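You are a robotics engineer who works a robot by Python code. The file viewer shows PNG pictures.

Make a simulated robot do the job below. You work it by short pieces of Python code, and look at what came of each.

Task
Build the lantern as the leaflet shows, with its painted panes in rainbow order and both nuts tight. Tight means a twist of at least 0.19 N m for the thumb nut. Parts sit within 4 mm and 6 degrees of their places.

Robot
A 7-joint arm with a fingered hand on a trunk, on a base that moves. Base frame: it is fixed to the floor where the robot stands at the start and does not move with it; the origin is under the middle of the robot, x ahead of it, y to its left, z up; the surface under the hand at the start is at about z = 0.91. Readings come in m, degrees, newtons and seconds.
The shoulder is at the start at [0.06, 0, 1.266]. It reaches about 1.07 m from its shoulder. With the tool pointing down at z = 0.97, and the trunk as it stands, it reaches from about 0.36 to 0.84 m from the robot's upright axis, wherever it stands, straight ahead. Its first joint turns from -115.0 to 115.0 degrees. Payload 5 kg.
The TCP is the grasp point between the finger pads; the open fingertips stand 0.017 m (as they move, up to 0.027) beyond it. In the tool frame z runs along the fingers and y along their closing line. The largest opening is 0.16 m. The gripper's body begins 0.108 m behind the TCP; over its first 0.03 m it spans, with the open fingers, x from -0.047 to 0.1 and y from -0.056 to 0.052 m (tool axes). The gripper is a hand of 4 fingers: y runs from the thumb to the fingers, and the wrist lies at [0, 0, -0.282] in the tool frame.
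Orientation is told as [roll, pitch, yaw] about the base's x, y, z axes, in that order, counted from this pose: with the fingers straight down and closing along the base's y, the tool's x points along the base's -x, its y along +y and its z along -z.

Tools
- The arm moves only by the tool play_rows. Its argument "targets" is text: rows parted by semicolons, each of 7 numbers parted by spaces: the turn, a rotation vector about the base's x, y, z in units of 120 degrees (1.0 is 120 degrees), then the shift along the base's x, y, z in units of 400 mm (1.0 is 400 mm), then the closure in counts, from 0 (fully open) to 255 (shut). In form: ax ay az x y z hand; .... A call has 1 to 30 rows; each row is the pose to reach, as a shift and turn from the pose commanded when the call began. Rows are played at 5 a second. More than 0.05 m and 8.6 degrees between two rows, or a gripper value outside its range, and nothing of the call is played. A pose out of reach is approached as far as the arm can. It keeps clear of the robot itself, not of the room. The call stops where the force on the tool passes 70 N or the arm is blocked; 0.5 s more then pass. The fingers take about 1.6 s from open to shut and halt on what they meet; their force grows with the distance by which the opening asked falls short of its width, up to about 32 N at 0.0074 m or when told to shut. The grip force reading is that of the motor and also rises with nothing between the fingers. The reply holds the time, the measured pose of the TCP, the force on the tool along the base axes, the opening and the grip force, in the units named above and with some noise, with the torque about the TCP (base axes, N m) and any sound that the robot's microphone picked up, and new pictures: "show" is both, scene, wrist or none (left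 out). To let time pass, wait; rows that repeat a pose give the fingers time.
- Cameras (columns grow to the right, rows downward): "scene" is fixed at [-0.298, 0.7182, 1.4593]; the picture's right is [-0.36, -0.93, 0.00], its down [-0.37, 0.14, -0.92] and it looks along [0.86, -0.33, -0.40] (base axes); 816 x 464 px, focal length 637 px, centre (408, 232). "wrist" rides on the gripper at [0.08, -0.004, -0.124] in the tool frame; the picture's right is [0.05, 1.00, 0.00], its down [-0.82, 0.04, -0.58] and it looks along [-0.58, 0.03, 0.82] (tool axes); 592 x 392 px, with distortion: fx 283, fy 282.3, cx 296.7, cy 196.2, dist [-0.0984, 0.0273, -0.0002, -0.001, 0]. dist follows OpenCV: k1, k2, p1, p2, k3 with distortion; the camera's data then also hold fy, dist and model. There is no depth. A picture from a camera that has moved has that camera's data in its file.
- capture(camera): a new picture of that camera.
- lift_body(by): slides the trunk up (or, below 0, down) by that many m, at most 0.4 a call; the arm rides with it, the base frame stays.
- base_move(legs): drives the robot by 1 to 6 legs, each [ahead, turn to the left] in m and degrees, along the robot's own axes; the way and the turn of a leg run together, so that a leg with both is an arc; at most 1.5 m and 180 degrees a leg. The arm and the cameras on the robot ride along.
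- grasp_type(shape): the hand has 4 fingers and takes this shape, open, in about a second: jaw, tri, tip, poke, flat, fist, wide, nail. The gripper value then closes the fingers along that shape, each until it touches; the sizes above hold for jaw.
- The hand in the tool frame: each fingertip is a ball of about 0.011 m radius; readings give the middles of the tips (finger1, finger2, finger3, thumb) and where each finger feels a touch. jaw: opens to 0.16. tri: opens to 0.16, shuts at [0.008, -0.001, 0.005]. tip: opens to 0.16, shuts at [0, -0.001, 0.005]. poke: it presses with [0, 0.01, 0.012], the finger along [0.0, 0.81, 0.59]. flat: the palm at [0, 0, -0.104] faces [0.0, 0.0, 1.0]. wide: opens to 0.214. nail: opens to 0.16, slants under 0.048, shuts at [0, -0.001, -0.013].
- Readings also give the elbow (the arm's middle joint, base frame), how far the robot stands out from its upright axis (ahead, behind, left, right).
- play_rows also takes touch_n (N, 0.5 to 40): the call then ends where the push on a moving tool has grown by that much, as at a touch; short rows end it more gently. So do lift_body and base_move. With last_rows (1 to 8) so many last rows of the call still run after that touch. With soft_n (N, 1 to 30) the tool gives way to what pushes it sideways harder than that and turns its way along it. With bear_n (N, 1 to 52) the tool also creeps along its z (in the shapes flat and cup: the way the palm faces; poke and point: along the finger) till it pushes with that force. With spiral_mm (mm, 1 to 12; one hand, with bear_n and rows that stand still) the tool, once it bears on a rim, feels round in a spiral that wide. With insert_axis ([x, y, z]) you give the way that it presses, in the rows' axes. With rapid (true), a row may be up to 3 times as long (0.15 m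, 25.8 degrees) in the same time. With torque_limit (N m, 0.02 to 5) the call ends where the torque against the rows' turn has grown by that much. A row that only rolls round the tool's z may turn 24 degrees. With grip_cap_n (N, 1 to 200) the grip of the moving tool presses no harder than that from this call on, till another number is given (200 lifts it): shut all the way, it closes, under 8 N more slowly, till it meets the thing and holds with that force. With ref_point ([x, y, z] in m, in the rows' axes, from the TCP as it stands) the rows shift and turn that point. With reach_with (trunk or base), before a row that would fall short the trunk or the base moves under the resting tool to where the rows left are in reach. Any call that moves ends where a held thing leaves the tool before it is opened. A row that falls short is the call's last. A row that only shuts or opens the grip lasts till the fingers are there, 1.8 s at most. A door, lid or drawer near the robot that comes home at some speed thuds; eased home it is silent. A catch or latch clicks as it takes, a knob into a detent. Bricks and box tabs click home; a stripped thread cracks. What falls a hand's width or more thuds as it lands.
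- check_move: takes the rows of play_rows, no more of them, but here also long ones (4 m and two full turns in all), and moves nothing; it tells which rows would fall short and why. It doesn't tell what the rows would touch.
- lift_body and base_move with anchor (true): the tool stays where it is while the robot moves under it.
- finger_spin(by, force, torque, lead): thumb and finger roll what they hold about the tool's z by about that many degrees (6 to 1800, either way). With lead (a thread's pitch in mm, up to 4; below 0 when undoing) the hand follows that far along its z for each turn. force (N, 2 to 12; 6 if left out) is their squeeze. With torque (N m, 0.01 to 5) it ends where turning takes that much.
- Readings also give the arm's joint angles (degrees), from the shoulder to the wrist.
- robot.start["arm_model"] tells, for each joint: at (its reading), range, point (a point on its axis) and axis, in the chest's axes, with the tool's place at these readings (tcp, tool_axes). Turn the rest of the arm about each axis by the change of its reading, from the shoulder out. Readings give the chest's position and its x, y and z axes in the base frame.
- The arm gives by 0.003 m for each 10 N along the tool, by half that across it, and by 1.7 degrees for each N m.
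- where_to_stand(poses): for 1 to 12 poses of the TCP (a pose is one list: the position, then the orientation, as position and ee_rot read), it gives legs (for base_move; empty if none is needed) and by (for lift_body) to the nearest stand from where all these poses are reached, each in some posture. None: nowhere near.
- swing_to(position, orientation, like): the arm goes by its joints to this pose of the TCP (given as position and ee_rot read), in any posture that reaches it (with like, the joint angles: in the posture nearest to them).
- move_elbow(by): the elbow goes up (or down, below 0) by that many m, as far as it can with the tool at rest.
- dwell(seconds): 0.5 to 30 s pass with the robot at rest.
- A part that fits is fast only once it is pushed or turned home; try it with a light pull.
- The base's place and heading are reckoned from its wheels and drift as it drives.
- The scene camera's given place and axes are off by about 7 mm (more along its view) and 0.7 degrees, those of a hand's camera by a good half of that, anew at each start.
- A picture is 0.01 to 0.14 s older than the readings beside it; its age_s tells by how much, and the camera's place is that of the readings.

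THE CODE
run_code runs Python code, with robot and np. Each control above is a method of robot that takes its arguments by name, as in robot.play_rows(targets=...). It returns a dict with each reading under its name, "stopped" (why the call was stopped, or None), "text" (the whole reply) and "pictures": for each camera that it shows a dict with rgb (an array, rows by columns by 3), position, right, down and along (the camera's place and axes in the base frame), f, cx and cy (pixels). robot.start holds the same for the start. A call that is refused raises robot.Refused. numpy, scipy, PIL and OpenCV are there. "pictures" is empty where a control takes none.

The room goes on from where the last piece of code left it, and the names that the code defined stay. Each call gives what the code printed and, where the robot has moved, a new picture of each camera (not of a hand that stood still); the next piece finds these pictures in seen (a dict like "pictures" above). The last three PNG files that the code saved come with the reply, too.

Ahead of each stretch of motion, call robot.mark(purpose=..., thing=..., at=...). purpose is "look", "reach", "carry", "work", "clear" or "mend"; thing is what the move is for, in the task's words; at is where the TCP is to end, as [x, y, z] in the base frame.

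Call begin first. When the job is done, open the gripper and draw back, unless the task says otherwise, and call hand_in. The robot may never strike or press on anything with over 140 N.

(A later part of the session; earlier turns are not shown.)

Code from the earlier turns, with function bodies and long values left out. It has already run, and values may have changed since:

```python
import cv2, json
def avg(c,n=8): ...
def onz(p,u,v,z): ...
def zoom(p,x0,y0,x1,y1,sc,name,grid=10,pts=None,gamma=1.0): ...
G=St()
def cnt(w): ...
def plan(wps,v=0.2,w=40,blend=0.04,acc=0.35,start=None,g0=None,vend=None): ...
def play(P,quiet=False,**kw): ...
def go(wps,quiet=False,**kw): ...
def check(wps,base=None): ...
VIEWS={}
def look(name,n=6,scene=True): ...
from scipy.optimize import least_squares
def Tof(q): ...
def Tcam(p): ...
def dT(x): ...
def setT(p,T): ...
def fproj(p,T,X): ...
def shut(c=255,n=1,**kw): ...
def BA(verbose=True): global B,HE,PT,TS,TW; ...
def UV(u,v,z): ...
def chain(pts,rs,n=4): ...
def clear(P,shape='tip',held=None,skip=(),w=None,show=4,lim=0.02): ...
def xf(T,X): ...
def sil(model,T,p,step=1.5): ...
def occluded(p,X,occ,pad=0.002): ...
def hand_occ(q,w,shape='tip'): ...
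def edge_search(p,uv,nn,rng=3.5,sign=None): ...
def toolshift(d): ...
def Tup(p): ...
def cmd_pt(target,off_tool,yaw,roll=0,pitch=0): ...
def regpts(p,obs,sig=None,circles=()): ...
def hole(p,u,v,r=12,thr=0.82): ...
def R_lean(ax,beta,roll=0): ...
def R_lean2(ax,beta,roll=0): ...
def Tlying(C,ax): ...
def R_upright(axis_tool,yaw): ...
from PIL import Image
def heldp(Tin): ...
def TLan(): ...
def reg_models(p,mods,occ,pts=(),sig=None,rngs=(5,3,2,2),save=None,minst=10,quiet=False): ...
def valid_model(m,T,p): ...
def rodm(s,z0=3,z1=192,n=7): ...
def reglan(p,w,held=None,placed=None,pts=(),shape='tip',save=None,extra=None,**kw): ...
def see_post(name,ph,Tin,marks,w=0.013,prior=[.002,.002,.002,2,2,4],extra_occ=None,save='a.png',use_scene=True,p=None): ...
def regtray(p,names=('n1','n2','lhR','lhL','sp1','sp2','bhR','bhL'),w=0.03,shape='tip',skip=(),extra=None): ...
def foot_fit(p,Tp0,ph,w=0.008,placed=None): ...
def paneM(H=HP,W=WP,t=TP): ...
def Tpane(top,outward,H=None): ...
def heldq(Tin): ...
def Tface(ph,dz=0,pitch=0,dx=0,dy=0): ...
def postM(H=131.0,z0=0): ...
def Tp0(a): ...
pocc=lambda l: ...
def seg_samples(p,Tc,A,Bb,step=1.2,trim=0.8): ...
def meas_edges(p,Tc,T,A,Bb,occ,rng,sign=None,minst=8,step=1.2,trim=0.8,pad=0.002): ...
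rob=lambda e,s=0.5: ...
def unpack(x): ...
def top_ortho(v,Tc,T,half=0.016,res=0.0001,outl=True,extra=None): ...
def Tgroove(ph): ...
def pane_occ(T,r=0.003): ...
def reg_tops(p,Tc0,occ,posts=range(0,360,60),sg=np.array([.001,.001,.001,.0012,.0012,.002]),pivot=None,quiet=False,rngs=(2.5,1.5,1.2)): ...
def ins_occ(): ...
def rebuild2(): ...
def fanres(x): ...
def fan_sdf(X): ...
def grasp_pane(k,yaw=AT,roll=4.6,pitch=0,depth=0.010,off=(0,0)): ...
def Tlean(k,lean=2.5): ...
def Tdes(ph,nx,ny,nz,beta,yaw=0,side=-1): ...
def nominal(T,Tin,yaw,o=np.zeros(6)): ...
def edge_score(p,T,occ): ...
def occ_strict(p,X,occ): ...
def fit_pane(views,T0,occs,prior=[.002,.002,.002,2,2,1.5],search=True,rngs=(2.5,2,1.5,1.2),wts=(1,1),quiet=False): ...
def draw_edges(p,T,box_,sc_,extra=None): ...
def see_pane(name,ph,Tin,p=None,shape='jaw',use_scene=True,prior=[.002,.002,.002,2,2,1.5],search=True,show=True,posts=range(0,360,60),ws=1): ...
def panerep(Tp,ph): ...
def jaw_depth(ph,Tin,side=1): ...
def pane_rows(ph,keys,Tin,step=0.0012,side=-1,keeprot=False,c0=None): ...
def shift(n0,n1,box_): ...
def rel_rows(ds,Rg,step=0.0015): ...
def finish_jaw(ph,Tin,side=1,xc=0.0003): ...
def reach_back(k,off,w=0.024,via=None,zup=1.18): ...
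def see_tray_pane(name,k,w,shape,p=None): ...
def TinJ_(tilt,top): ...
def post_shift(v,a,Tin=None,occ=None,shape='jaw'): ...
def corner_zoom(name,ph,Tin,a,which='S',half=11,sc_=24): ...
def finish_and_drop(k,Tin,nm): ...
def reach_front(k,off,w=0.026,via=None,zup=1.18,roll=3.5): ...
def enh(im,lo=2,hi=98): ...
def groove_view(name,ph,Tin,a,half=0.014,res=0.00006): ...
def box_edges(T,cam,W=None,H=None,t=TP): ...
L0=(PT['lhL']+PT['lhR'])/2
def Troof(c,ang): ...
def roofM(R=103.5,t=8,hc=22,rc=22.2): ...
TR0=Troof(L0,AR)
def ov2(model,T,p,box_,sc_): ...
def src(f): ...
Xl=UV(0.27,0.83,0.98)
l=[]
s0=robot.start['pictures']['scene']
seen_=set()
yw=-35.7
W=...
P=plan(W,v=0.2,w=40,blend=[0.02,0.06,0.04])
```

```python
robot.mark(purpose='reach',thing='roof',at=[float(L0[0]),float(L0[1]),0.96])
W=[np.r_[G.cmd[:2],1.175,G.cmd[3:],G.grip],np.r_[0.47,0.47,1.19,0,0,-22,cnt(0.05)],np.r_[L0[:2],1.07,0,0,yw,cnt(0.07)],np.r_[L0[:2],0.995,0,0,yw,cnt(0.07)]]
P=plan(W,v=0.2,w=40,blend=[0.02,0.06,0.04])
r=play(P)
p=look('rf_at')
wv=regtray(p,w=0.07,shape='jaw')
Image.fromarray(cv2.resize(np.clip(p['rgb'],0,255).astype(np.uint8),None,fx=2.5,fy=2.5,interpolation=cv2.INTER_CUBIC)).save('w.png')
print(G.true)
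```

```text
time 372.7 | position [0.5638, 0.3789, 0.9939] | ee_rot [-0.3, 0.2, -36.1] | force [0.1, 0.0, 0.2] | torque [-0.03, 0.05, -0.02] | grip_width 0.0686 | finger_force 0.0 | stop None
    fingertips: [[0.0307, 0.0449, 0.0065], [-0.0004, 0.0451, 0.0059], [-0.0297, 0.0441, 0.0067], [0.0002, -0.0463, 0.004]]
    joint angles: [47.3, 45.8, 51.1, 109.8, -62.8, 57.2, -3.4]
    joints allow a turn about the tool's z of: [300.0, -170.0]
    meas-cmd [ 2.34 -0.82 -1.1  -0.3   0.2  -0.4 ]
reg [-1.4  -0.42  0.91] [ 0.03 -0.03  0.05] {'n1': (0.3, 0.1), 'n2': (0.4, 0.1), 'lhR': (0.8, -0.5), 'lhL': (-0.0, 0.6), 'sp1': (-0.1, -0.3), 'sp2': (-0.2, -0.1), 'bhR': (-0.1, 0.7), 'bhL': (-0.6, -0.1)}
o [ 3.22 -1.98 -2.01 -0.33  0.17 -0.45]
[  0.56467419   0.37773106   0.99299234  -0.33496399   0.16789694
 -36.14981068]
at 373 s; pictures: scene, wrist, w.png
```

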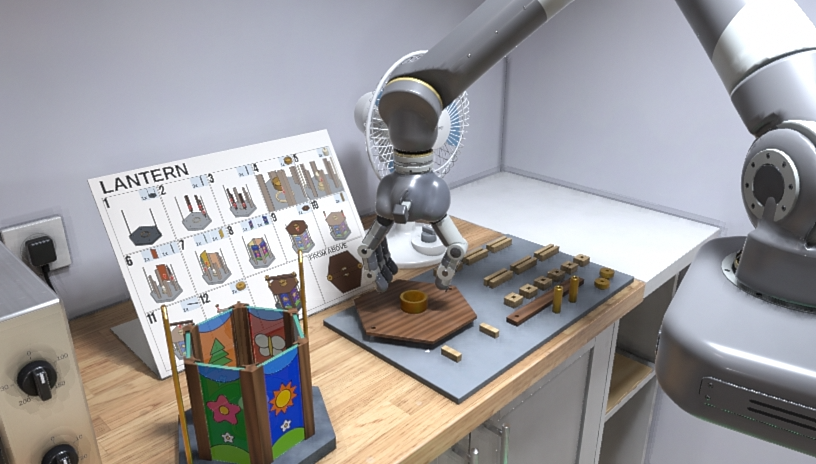

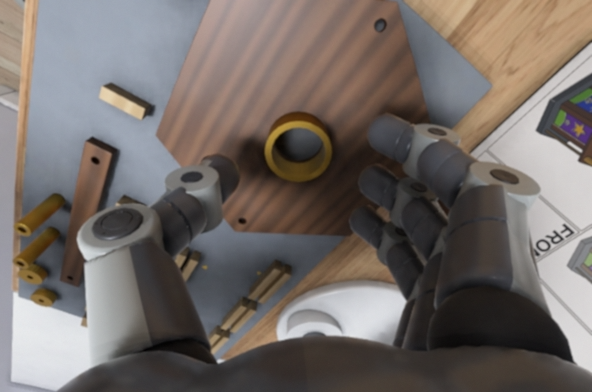

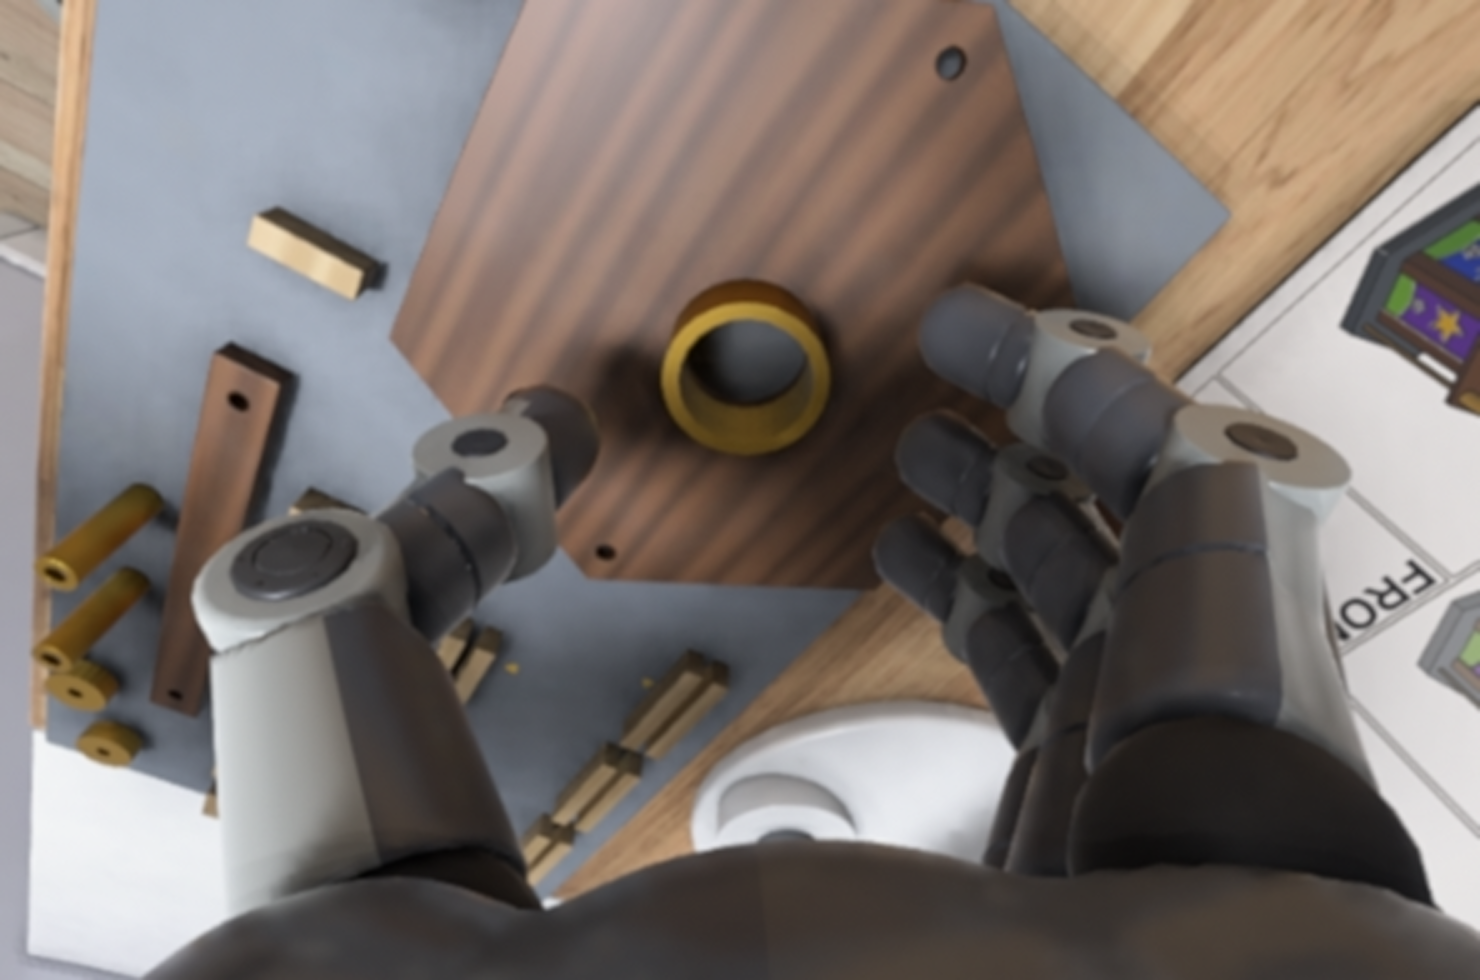

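```python
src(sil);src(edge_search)
RM=roofM(103,6,20,21.5)
Image.fromarray(ov2(RM,TR0,wv,(140,0,450,260),5)).save('a.png')
print(TR0)
# chimney ring fit: outer top, inner top
def ringfit(pv,c,z,r0,sign=None,rng=3,angs=np.arange(0,360,4)):
    a=np.radians(angs);out=None
    x=np.array([c[0],c[1],r0])
    for it in range(3):
        X=np.c_[x[0]+x[2]*np.cos(a),x[1]+x[2]*np.sin(a),np.full(len(a),z)]
        uv=fproj(pv,Tcam(pv),X);X2=X+np.c_[np.cos(a),np.sin(a),0*a]*1e-4;Xt=X+np.c_[-np.sin(a),np.cos(a),0*a]*1e-4
        t=fproj(pv,Tcam(pv),Xt)-uv;t/=np.linalg.norm(t,axis=1)[:,None];n=np.c_[t[:,1],-t[:,0]];n*=np.sign(((fproj(pv,Tcam(pv),X2)-uv)*n).sum(1))[:,None]
        o,st=edge_search(pv,uv,n,rng if it==0 else 2,sign);k=st>10
        E=np.array([onz(pv,*e,z) for e in (uv+o[:,None]*n)[k]])
        s=least_squares(lambda x:np.hypot(E[:,0]-x[0],E[:,1]-x[1])-x[2],x,loss='cauchy',f_scale=0.0003);x=s.x
    return x,k.sum(),np.median(np.abs(s.fun))*1e3
for z in(0.958,0.960,0.962):
    print(z,ringfit(wv,L0,z,0.0215),ringfit(wv,L0,z,0.0175))
print(L0)
```

```text
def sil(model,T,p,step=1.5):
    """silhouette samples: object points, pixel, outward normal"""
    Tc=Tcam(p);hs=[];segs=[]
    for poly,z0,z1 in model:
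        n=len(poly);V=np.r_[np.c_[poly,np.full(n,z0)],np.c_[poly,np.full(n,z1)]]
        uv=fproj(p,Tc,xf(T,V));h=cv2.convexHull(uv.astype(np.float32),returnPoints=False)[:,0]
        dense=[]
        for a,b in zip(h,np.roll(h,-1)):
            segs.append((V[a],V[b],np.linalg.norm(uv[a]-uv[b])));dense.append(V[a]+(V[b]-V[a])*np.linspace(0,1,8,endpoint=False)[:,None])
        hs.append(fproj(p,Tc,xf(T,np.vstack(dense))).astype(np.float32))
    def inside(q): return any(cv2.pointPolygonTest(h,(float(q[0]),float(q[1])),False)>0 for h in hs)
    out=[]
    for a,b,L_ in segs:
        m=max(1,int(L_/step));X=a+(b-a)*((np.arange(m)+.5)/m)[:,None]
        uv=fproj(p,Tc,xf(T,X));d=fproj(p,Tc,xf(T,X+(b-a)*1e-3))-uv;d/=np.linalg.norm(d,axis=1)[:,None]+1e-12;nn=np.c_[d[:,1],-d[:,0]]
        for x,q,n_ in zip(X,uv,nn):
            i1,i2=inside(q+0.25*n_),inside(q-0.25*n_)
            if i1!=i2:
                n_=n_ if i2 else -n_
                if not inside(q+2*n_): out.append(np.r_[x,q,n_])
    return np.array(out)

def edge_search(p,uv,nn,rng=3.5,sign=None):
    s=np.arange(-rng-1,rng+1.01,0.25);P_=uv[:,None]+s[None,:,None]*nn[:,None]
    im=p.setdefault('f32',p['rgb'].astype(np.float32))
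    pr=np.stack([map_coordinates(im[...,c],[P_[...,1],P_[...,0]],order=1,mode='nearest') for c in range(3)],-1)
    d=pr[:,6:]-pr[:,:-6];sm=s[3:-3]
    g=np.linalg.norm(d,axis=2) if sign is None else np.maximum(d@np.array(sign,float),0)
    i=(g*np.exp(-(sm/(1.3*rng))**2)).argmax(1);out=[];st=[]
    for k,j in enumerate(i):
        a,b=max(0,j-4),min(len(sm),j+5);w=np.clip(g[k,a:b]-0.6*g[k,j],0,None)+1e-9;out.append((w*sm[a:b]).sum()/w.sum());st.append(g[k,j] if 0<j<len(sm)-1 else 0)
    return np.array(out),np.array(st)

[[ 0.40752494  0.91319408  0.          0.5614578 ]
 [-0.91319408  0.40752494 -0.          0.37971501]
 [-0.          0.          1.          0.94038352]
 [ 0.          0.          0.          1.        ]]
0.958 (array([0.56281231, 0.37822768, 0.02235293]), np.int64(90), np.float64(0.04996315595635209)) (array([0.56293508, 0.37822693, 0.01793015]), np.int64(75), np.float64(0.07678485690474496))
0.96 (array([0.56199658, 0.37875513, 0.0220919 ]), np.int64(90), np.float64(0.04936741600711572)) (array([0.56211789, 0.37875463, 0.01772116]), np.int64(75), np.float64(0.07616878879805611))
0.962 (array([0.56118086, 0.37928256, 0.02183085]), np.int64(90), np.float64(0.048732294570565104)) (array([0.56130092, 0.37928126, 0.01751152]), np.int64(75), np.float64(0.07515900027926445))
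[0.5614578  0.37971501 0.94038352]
at 373 s; pictures: a.png
```

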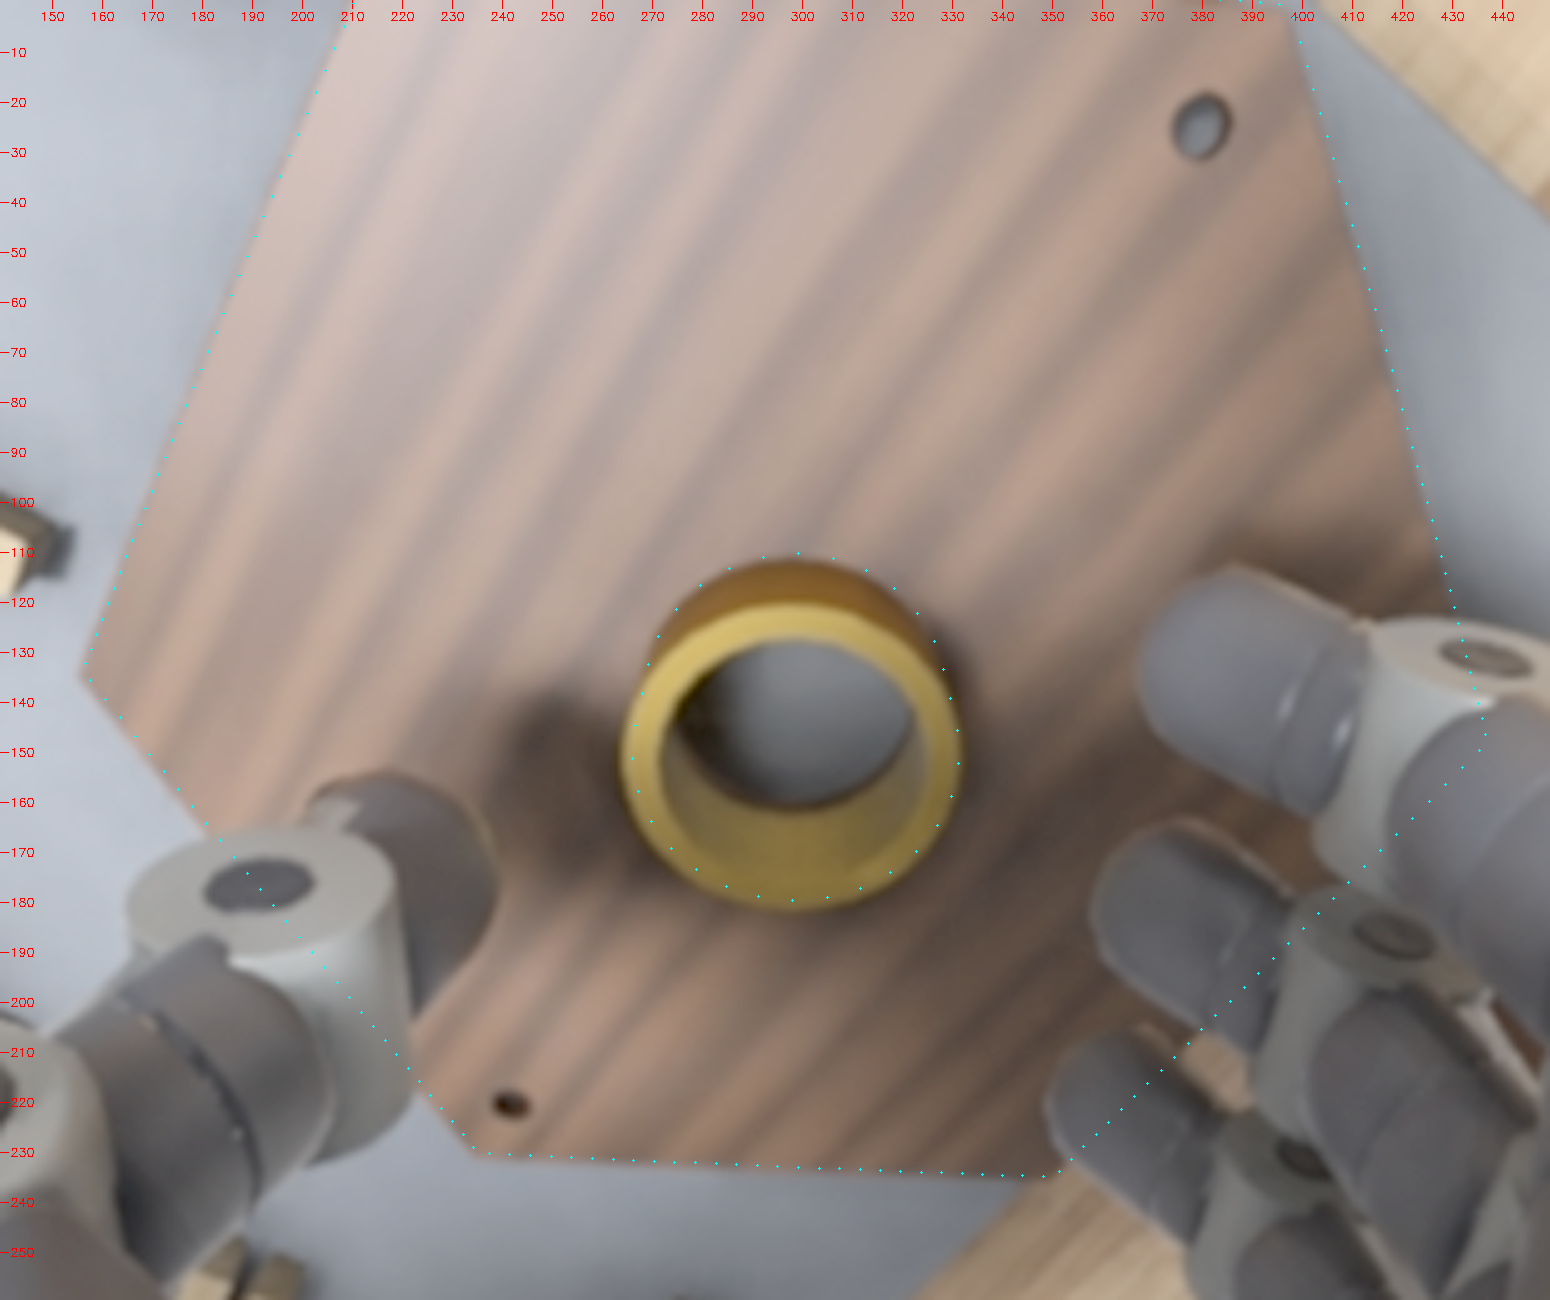

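```python
c=cmd_pt([L0[0],L0[1],0.9545],[0,-0.0007,0.005],-35.7,roll=1.5)
print(c)
r=go([np.r_[c,cnt(0.062)]],v=0.08,touch_n=4)
p=look('rf_g0',scene=False)
wv=regtray(p,w=0.062,shape='jaw')
print(G.true)
Tt=Tof(G.true);print('roof in tool',xf(np.linalg.inv(Tt),np.array([L0[0],L0[1],0.954])[None])*1e3)
print(ringfit(wv,L0,0.962,0.0218))
```

```text
[  0.55857337   0.38216094   0.96152427   1.83496399  -0.16789694
 -35.25018932]
time 374.5 | position [0.5598, 0.3817, 0.9625] | ee_rot [1.7, 0.2, -35.5] | force [-0.2, 0.5, 1.2] | torque [0.03, 0.0, -0.01] | grip_width 0.0624 | finger_force 0.0 | stop None
    fingertips: [[0.0309, 0.042, 0.0053], [0.0001, 0.0415, 0.006], [-0.0301, 0.0416, 0.0078], [-0.0007, -0.0444, 0.0037]]
    joint angles: [46.0, 47.9, 48.5, 111.7, -65.2, 50.7, 1.6]
    joints allow a turn about the tool's z of: [290.0, -170.0]
    meas-cmd [ 1.23 -0.46  0.98 -0.13  0.37 -0.25]
reg [-0.31 -0.17  2.19] [ 0.17 -0.1  -0.19] {'lhR': (1.4, 0.0), 'lhL': (-0.1, -0.0), 'bhR': (-0.2, 0.0), 'bhL': (0.0, 0.0)}
o [ 1.41 -0.72 -1.22 -0.31  0.26 -0.07]
[  0.55998255   0.38144223   0.96030015   1.52879577   0.09024457
 -35.31753473]
roof in tool [[-2.21218526 -0.72428743  6.27958958]]
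(array([0.55973752, 0.37937981, 0.02170243]), np.int64(88), np.float64(0.05431222708977834))
at 375 s; pictures: scene, wrist
```

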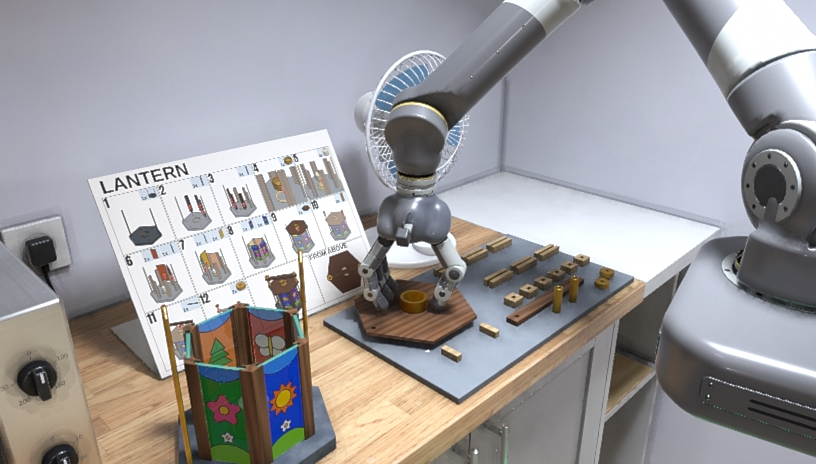

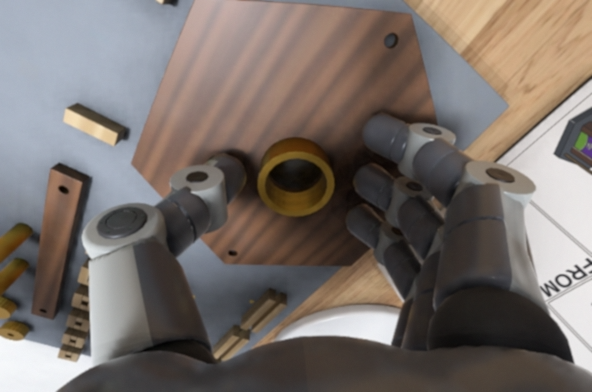

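```python
def ring_seg(c,r,z,n=48):
    a=np.linspace(0,2*np.pi,n+1);P_=np.c_[c[0]+r*np.cos(a),c[1]+r*np.sin(a),np.full(n+1,z)];return P_[:-1],P_[1:]
RP=dict(R=0.1033,hc=0.022,ro=0.0218,ri=0.0176,rh=0.0036,dh=0.0889)
def roof_feats(RP):
    a=np.radians(np.arange(0,361,60));H=np.c_[RP['R']*np.cos(a),RP['R']*np.sin(a),0*a]
    F={'hex':(H[:-1],H[1:]),'ro':ring_seg((0,0),RP['ro'],RP['hc']),'ri':ring_seg((0,0),RP['ri'],RP['hc']),
       'h0':ring_seg((RP['dh'],0),RP['rh'],0,16),'h1':ring_seg((-RP['dh'],0),RP['rh'],0,16)}
    return F
def ring_meas(p,Tc,T,c,r,z,occ,rng,sign=None,n=72,minst=8):
    a=np.linspace(0,2*np.pi,n,endpoint=False);X=np.c_[c[0]+r*np.cos(a),c[1]+r*np.sin(a),np.full(n,z)]
    uv=fproj(p,Tc,xf(T,X));t=fproj(p,Tc,xf(T,X+np.c_[-np.sin(a),np.cos(a),0*a]*1e-4))-uv;t/=np.linalg.norm(t,axis=1)[:,None];nn=np.c_[t[:,1],-t[:,0]]
    nn*=np.sign(((fproj(p,Tc,xf(T,X+np.c_[np.cos(a),np.sin(a),0*a]*1e-4))-uv)*nn).sum(1))[:,None]
    H_,W_=p['rgb'].shape[:2];ok=(uv[:,0]>4)&(uv[:,0]<W_-5)&(uv[:,1]>4)&(uv[:,1]<H_-5)
    if occ is not None: ok&=~occluded(setT(p,Tc),xf(T,X),occ,0.002)
    if ok.sum()==0: return None
    X,uv,nn=X[ok],uv[ok],nn[ok];o,st=edge_search(p,uv,nn,rng,sign);k=st>minst
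    if k.sum()==0: return None
    return X[k],uv[k]+o[k,None]*nn[k],nn[k],np.minimum(st[k]/35,1)
def roof_meas(p,Tc,T,occ,rng,RP=RP,holes=True):
    D={}
    a=np.radians(np.arange(0,361,60));H=np.c_[RP['R']*np.cos(a),RP['R']*np.sin(a),0*a]
    ch=np.c_[xf(T,np.array([[0,0,z] for z in(0.005,0.012,0.02)])),np.full(3,0.022)]
    for i in range(6):
        Hs=H[i]+(H[i+1]-H[i])*np.linspace(0.03,0.97,9)[:,None]
        m=None
        try: m=meas_edges(p,Tc,T,Hs[:-1],Hs[1:],ch if occ is None else np.vstack([occ,ch]),rng,step=2,pad=0.004)
        except Exception as e: pass
        if m is not None: D['e%d'%i]=m
    for k in('ro','ri'):
        m=ring_meas(p,Tc,T,(0,0),RP[k],RP['hc'],occ,min(rng,2.5))
        if m is not None: D[k]=m
    if holes:
        for k,s in(('h0',1),('h1',-1)):
            m=ring_meas(p,Tc,T,(s*RP['dh'],0),RP['rh'],0,occ,min(rng,2),sign=np.ones(3)/1.73,n=24)
            if m is not None: D[k]=m
    return D
def fit_roof(views,T0,sg=np.array([.003,.003,.003,.05,.05,.05]),rngs=(4,3,2,1.5),RP=RP,quiet=False):
    """views: (p,Tc,occ)"""
    x=np.zeros(6)
    for rng in rngs:
        Ds=[roof_meas(p,Tc,T0@dT(x),occ,rng,RP) for p,Tc,occ in views]
        def res(x):
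            T=T0@dT(x)
            return np.concatenate([x/sg]+[rob(((fproj(p,Tc,xf(T,m[0]))-m[1])*m[2]).sum(1))*m[3]/0.7 for (p,Tc,occ),D in zip(views,Ds) for m in D.values()])
        s=least_squares(res,x,x_scale=sg);x=s.x
    T=T0@dT(x)
    if not quiet:
        print('roof',(x[:3]*1e3).round(2),np.degrees(x[3:]).round(2))
        for (p,Tc,occ),D in zip(views,Ds): print('  ',{k:(len(m[0]),round(float(np.median(((fproj(p,Tc,xf(T,m[0]))-m[1])*m[2]).sum(1))),2),round(float(np.median(np.abs(((fproj(p,Tc,xf(T,m[0]))-m[1])*m[2]).sum(1)))),2)) for k,m in D.items()})
    return T,Ds
def intool(T):
    R=T[:3,:3];n=R[:,2]
    return 'centre %s mm, normal tilt (x,y) %s deg, axis %.2f deg'%((T[:3,3]*1e3).round(2),np.degrees([n[0],n[1]]).round(2),np.degrees(np.arctan2(R[1,0],R[0,0])))
for k,w in(('rf_at',0.0686),('rf_g0',0.0624)):
    q=VIEWS[k];Tt=Tof(q['true']);T0=np.linalg.inv(Tt)@TR0
    occ=hand_occ(np.zeros(6),w,'jaw');occ[:,:3]=xf(np.linalg.inv(Tof(np.zeros(6))),occ[:,:3])
    T,Ds=fit_roof([(q,HE,occ)],T0);print(intool(T0));print(intool(T));q['Troof']=T
```

```text
roof [ 0.5  -0.2  -0.25] [ 0.2  -0.54 -0.25]
   {'e0': (44, -0.02, 0.08), 'e2': (49, 0.38, 0.38), 'e4': (59, -0.12, 0.27), 'e5': (21, 0.64, 0.64), 'ro': (72, 0.03, 0.19), 'ri': (61, 0.17, 0.17), 'h0': (24, 0.44, 0.44), 'h1': (24, 0.05, 0.61)}
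centre [3.610e+00 1.000e-02 5.262e+01] mm, normal tilt (x,y) [ 0.17 -0.33] deg, axis -150.20 deg
centre [ 3.28 -0.41 52.87] mm, normal tilt (x,y) [ 0.73 -0.24] deg, axis -149.94 deg
roof [ 0.2  -1.31 -0.82] [ 0.27 -0.61 -0.01]
   {'e0': (48, 0.05, 0.15), 'e1': (7, -0.21, 0.21), 'e2': (44, 0.17, 0.17), 'e3': (36, 0.03, 0.07), 'e4': (72, -0.07, 0.3), 'e5': (20, 0.19, 0.19), 'ro': (72, 0.12, 0.23), 'ri': (64, 0.21, 0.23), 'h0': (24, 0.56, 0.56), 'h1': (24, 0.09, 0.94)}
centre [-2.23 -1.09 19.89] mm, normal tilt (x,y) [0.09 1.53] deg, axis -149.38 deg
centre [-1.74 -2.34 20.68] mm, normal tilt (x,y) [0.76 1.61] deg, axis -149.38 deg
at 375 s; pictures: none, as the robot has not moved
```

```python
c=toolshift([-0.0012,-0.0003,0])
r=play([np.r_[c,cnt(0.052)]],quiet=True)
r=shut(255,grip_cap_n=24)
print(r['text'])
p=look('rf_g',scene=False)
def tocc(w,shape='jaw'):
    occ=hand_occ(np.zeros(6),w,shape);occ[:,:3]=xf(np.linalg.inv(Tof(np.zeros(6))),occ[:,:3]);return occ
def tips_occ(p,w=0.04):
    o=tocc(w);t=np.array(p['tips']);l=[]
    for i in(0,2):
        for s in np.linspace(0,1,8): l.append(np.r_[t[i]*(1-s)+np.array([t[i][0],0.045,-0.02])*s,0.0125])
    return np.vstack([o,l])
T,Ds=fit_roof([(p,HE,tips_occ(p))],VIEWS['rf_g0']['Troof']@dT([0,0,0,0,0,0]),rngs=(5,4,3,2,1.5));print(intool(T));p['Troof']=T
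```

```text
time 376.6 | position [0.5617, 0.3815, 0.9619] | ee_rot [1.7, 0.2, -35.5] | force [0.2, -0.5, -0.1] | torque [0.0, 0.04, 0.0] | grip_width 0.0349 | finger_force 0.0 | stop None
    mean force: [0.1, 0.05, 0.0]
    fingertips: [[0.0294, 0.0209, 0.0061], [-0.0003, 0.0287, 0.0072], [-0.0301, 0.0203, 0.0061], [-0.0001, -0.0347, 0.0041]]
    touch: [-, [0.001, 0.0199, 0.0059], -, -]
    joint angles: [46.1, 48.0, 48.5, 111.4, -65.1, 50.9, 1.1]
    joints allow a turn about the tool's z of: [290.0, -170.0]
    meas-cmd [ 2.32  0.28  0.38 -0.13  0.37 -0.25]
time: 376.6
position: [0.5617, 0.3815, 0.9619]
ee_rot: [1.7, 0.2, -35.5]
force: [0.2, -0.5, -0.1]
mean force: [0.1, 0.05, 0.0]
torque: [0.0, 0.04, 0.0]
grip_width: 0.0349
finger_force: 0.0
shape: jaw
fingertips: [[0.0294, 0.0209, 0.0061], [-0.0003, 0.0287, 0.0072], [-0.0301, 0.0203, 0.0061], [-0.0001, -0.0347, 0.0041]]
touch: [-, [0.001, 0.0199, 0.0059], -, -]
joint angles: [46.1, 48.0, 48.5, 111.4, -65.1, 50.9, 1.1]
elbow: [0.4211, 0.106, 1.5026]
joints allow a turn about the tool's z of: [290.0, -170.0]
trunk travel left (down, up): [-0.871, 0.119]
robot x, y, heading: [0.063, 0.0944, 36.5]
stands out: [0.648, 0.302, 0.345, 0.345]
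chest position: [0.0674, 0.0943, 1.2632]
chest axes: [[0.8048, 0.5936, -0.0001], [-0.5936, 0.8048, 0.0], [0.0001, 0.0001, 1.0]]
roof [-2.08 -0.4  -0.49] [-0.07 -0.02  0.18]
   {'e0': (47, 0.01, 0.1), 'e2': (50, 0.12, 0.12), 'e3': (15, -0.02, 0.1), 'e4': (71, -0.04, 0.28), 'e5': (20, 0.95, 0.95), 'ro': (50, 0.36, 0.39), 'ri': (62, 0.11, 0.14), 'h0': (24, 0.47, 0.47), 'h1': (24, 0.05, 0.85)}
centre [ 0.24 -1.64 21.22] mm, normal tilt (x,y) [0.74 1.68] deg, axis -149.56 deg
at 377 s; pictures: scene, wrist
```

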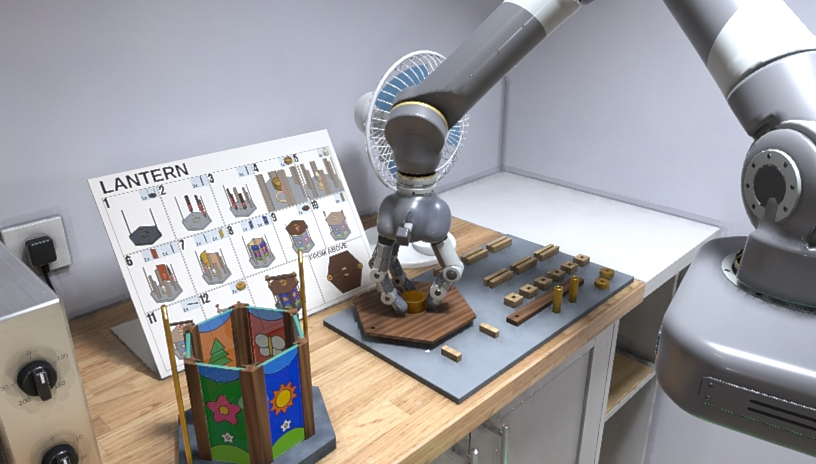

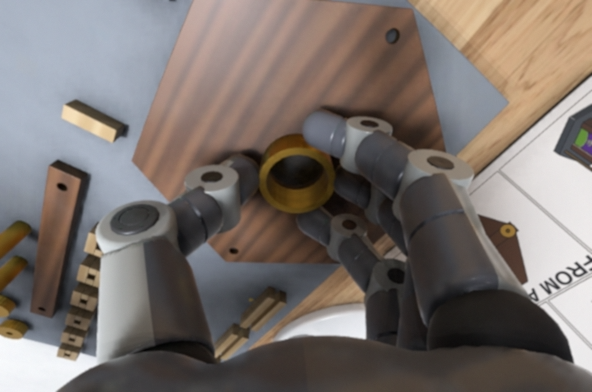

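```python
r=robot.capture(camera='wrist');print(r['text'])
zoom(avg('wrist',4),200,90,420,260,6,'a.png',10,gamma=0.7)
```

```text
taken
at 377 s; pictures: a.png
```

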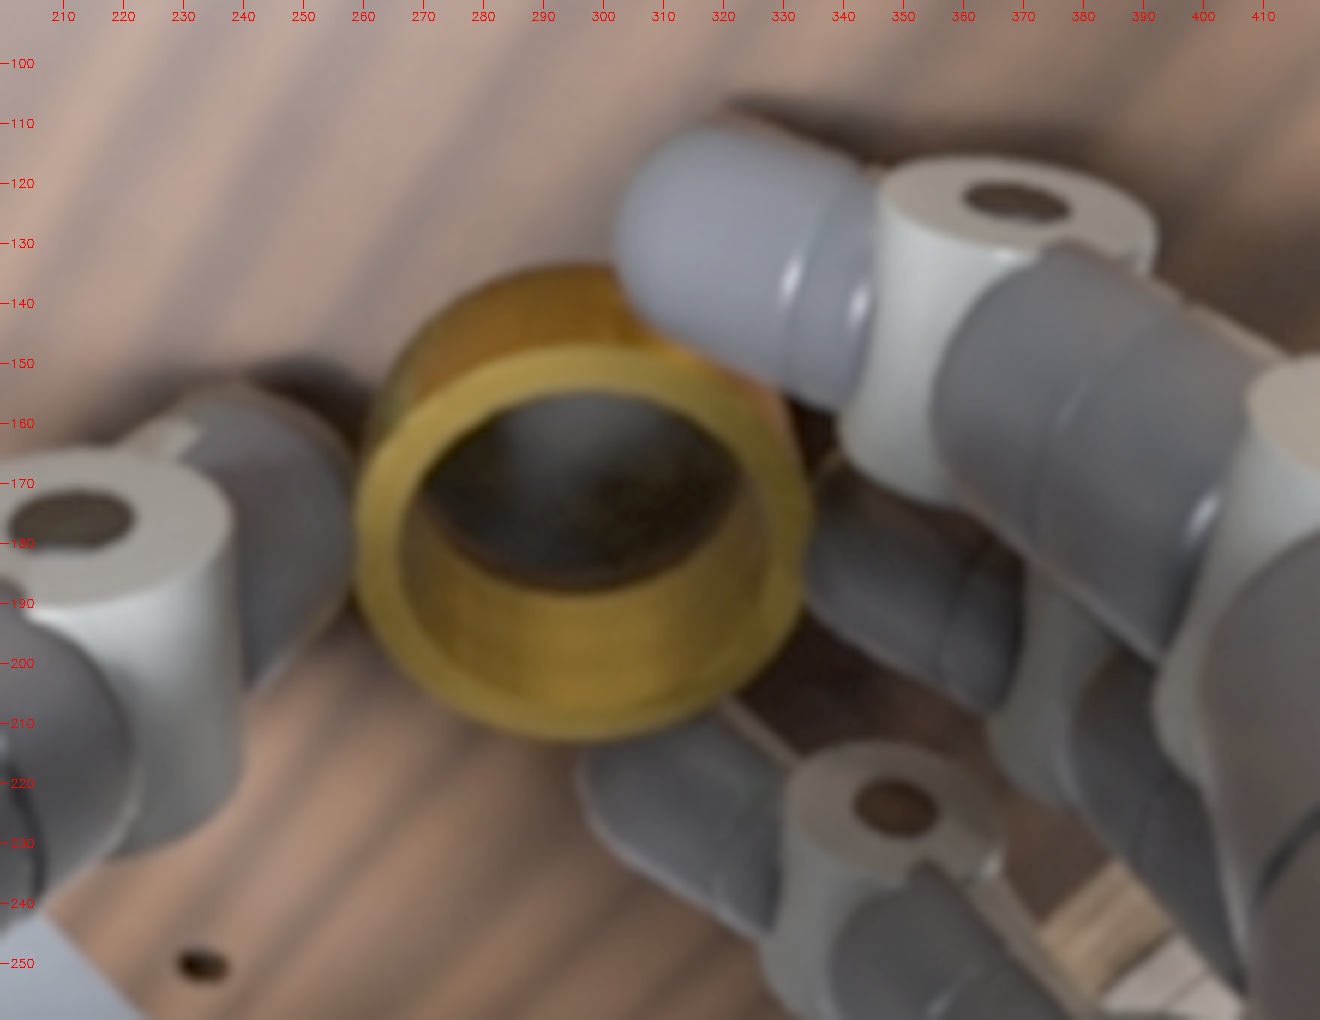

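```python
robot.mark(purpose='carry',thing='roof',at=[float(B[0]),float(B[1]),1.09])
G.grip=255
c0=G.cmd.copy()
r=go([np.r_[c0[:2],c0[2]+0.035,c0[3:],255]],v=0.05,acc=0.1)
print(r['text'])
p=look('rf_up')
T,Ds=fit_roof([(p,HE,tips_occ(p))],VIEWS['rf_g']['Troof'],rngs=(6,4,3,2,1.5));print(intool(T));p['Troof']=T
zoom(p['S'],330,230,500,360,8,'a.png',10,gamma=0.7)
```

```text
time 379.2 | position [0.56, 0.3806, 0.9966] | ee_rot [1.7, 0.2, -35.5] | force [1.2, 0.2, -2.1] | torque [-0.02, -0.02, 0.02] | grip_width 0.0198 | finger_force 23.8 | stop None
    fingertips: [[0.0297, -0.0032, 0.0018], [-0.0001, 0.0326, 0.0076], [-0.0298, -0.0001, 0.0027], [-0.0001, -0.0262, 0.0024]]
    touch: [[0.0202, -0.0023, 0.0019], [0.0001, 0.0239, 0.0071], [-0.0206, 0.0088, 0.0028], [-0.0005, -0.0171, 0.0032]]
    joint angles: [48.5, 44.6, 51.9, 111.6, -62.4, 54.3, -2.4]
    joints allow a turn about the tool's z of: [300.0, -170.0]
    meas-cmd [ 0.62 -0.62  0.08 -0.13  0.37 -0.25]
time: 379.2
position: [0.56, 0.3806, 0.9966]
ee_rot: [1.7, 0.2, -35.5]
force: [1.2, 0.2, -2.1]
torque: [-0.02, -0.02, 0.02]
grip_width: 0.0198
finger_force: 23.8
shape: jaw
fingertips: [[0.0297, -0.0032, 0.0018], [-0.0001, 0.0326, 0.0076], [-0.0298, -0.0001, 0.0027], [-0.0001, -0.0262, 0.0024]]
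touch: [[0.0202, -0.0023, 0.0019], [0.0001, 0.0239, 0.0071], [-0.0206, 0.0088, 0.0028], [-0.0005, -0.0171, 0.0032]]
joint angles: [48.5, 44.6, 51.9, 111.6, -62.4, 54.3, -2.4]
elbow: [0.4052, 0.099, 1.5204]
joints allow a turn about the tool's z of: [300.0, -170.0]
trunk travel left (down, up): [-0.871, 0.119]
robot x, y, heading: [0.063, 0.0944, 36.5]
stands out: [0.642, 0.302, 0.345, 0.345]
chest position: [0.0677, 0.0948, 1.263]
chest axes: [[0.8048, 0.5936, -0.0001], [-0.5936, 0.8048, 0.0001], [0.0001, 0.0, 1.0]]
roof [-1.24  1.05 -2.07] [-0.12  2.39  0.5 ]
   {'e0': (11, 1.91, 1.91), 'e2': (52, -0.07, 0.09), 'e3': (7, 0.33, 0.33), 'e4': (70, 0.01, 0.11), 'ro': (13, 0.31, 0.5), 'ri': (14, 0.07, 0.81), 'h0': (6, -0.8, 0.87), 'h1': (24, 0.08, 0.31)}
centre [ 0.75 -0.17 23.33] mm, normal tilt (x,y) [-1.38  0.58] deg, axis -150.01 deg
at 379 s; pictures: scene, wrist, a.png
```

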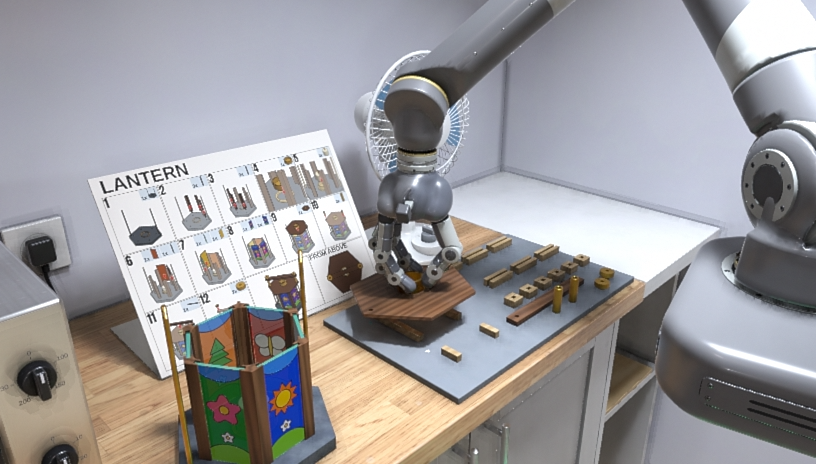

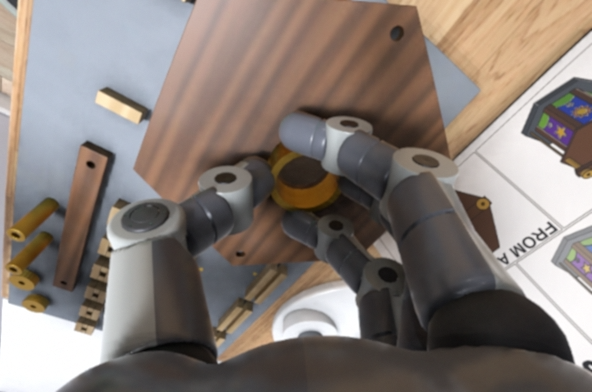

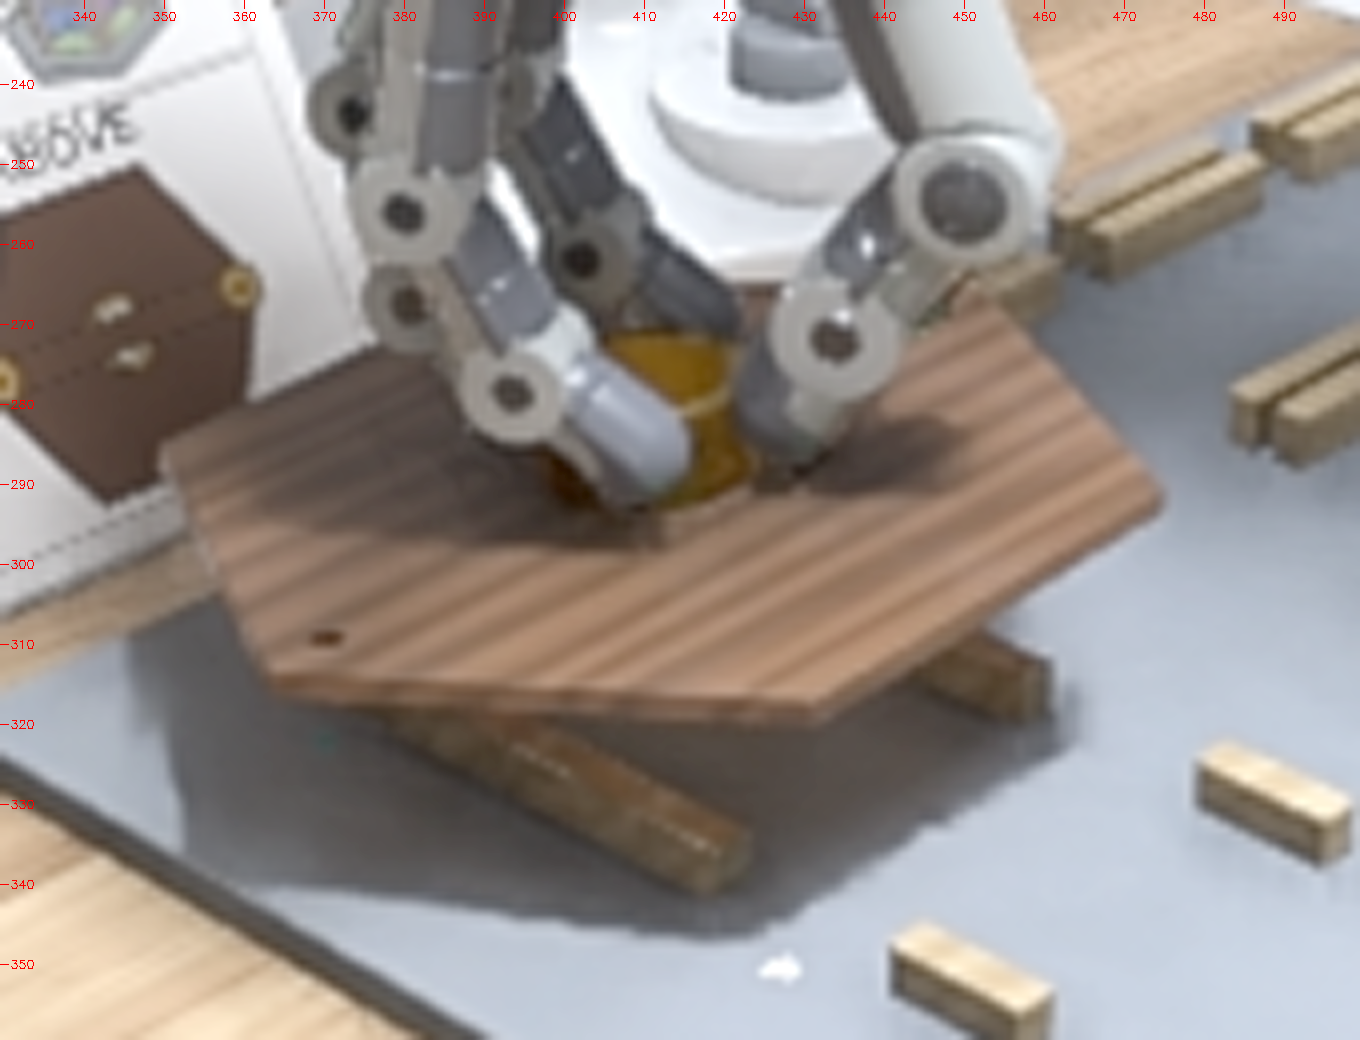

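```python
def roof_ov(p,Tc,T,box_,sc_,RP=RP,th=0.006):
    a=zoom(p,*box_,sc_,None,10,gamma=0.65);x0,y0=max(0,int(box_[0])),max(0,int(box_[1]))
    F=roof_feats(RP)
    for k,(A,Bb) in F.items():
        n=20 if k=='hex' else 1
        X=np.vstack([A+(Bb-A)*t for t in np.arange(n)/n])
        if k=='hex' and th: X=np.vstack([X,X-[0,0,th]])
        for u,v in fproj(p,Tc,xf(T,X)): cv2.circle(a,(int((u-x0+.5)*sc_),int((v-y0+.5)*sc_)),1,(0,255,255),-1)
    return a
def tips_occ(p,w=0.04):
    t=np.array(p['tips']);l=[]
    for i in range(4):
        s=-1 if i==3 else 1
        pts=[t[i],t[i]+[0,s*0.022,-0.016],np.array([t[i][0],s*0.058,-0.05]),np.array([t[i][0],s*0.035,-0.11])]
        l+=chain([tuple(a) for a in pts],[0.0115,0.0135,0.017,0.017])
    o=tocc(w);return np.vstack([o[o[:,2]<-0.1],l])
T0=VIEWS['rf_g']['Troof'].copy();T0[:3,3]+=[0,0.004,0]
T,Ds=fit_roof([(p,HE,tips_occ(p))],T0,rngs=(8,6,4,3,2,1.5));print(intool(T));p['Troof']=T
Image.fromarray(roof_ov(p,HE,T,(120,0,460,280),4.5,th=0)).save('a.png')
```

```text
roof [ 0.24 -0.35  0.91] [-3.94 -0.71  1.32]
   {'e0': (30, 0.22, 0.25), 'e2': (53, 0.07, 0.12), 'e3': (7, 0.16, 0.16), 'e4': (76, -0.03, 0.09), 'e5': (15, 0.3, 0.3), 'ro': (17, 1.2, 1.2), 'ri': (25, 0.45, 0.89), 'h0': (24, 0.49, 0.49), 'h1': (24, 0.05, 0.3)}
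centre [ 0.23  1.96 20.29] mm, normal tilt (x,y) [-0.6   5.44] deg, axis -150.92 deg
at 379 s; pictures: a.png
```

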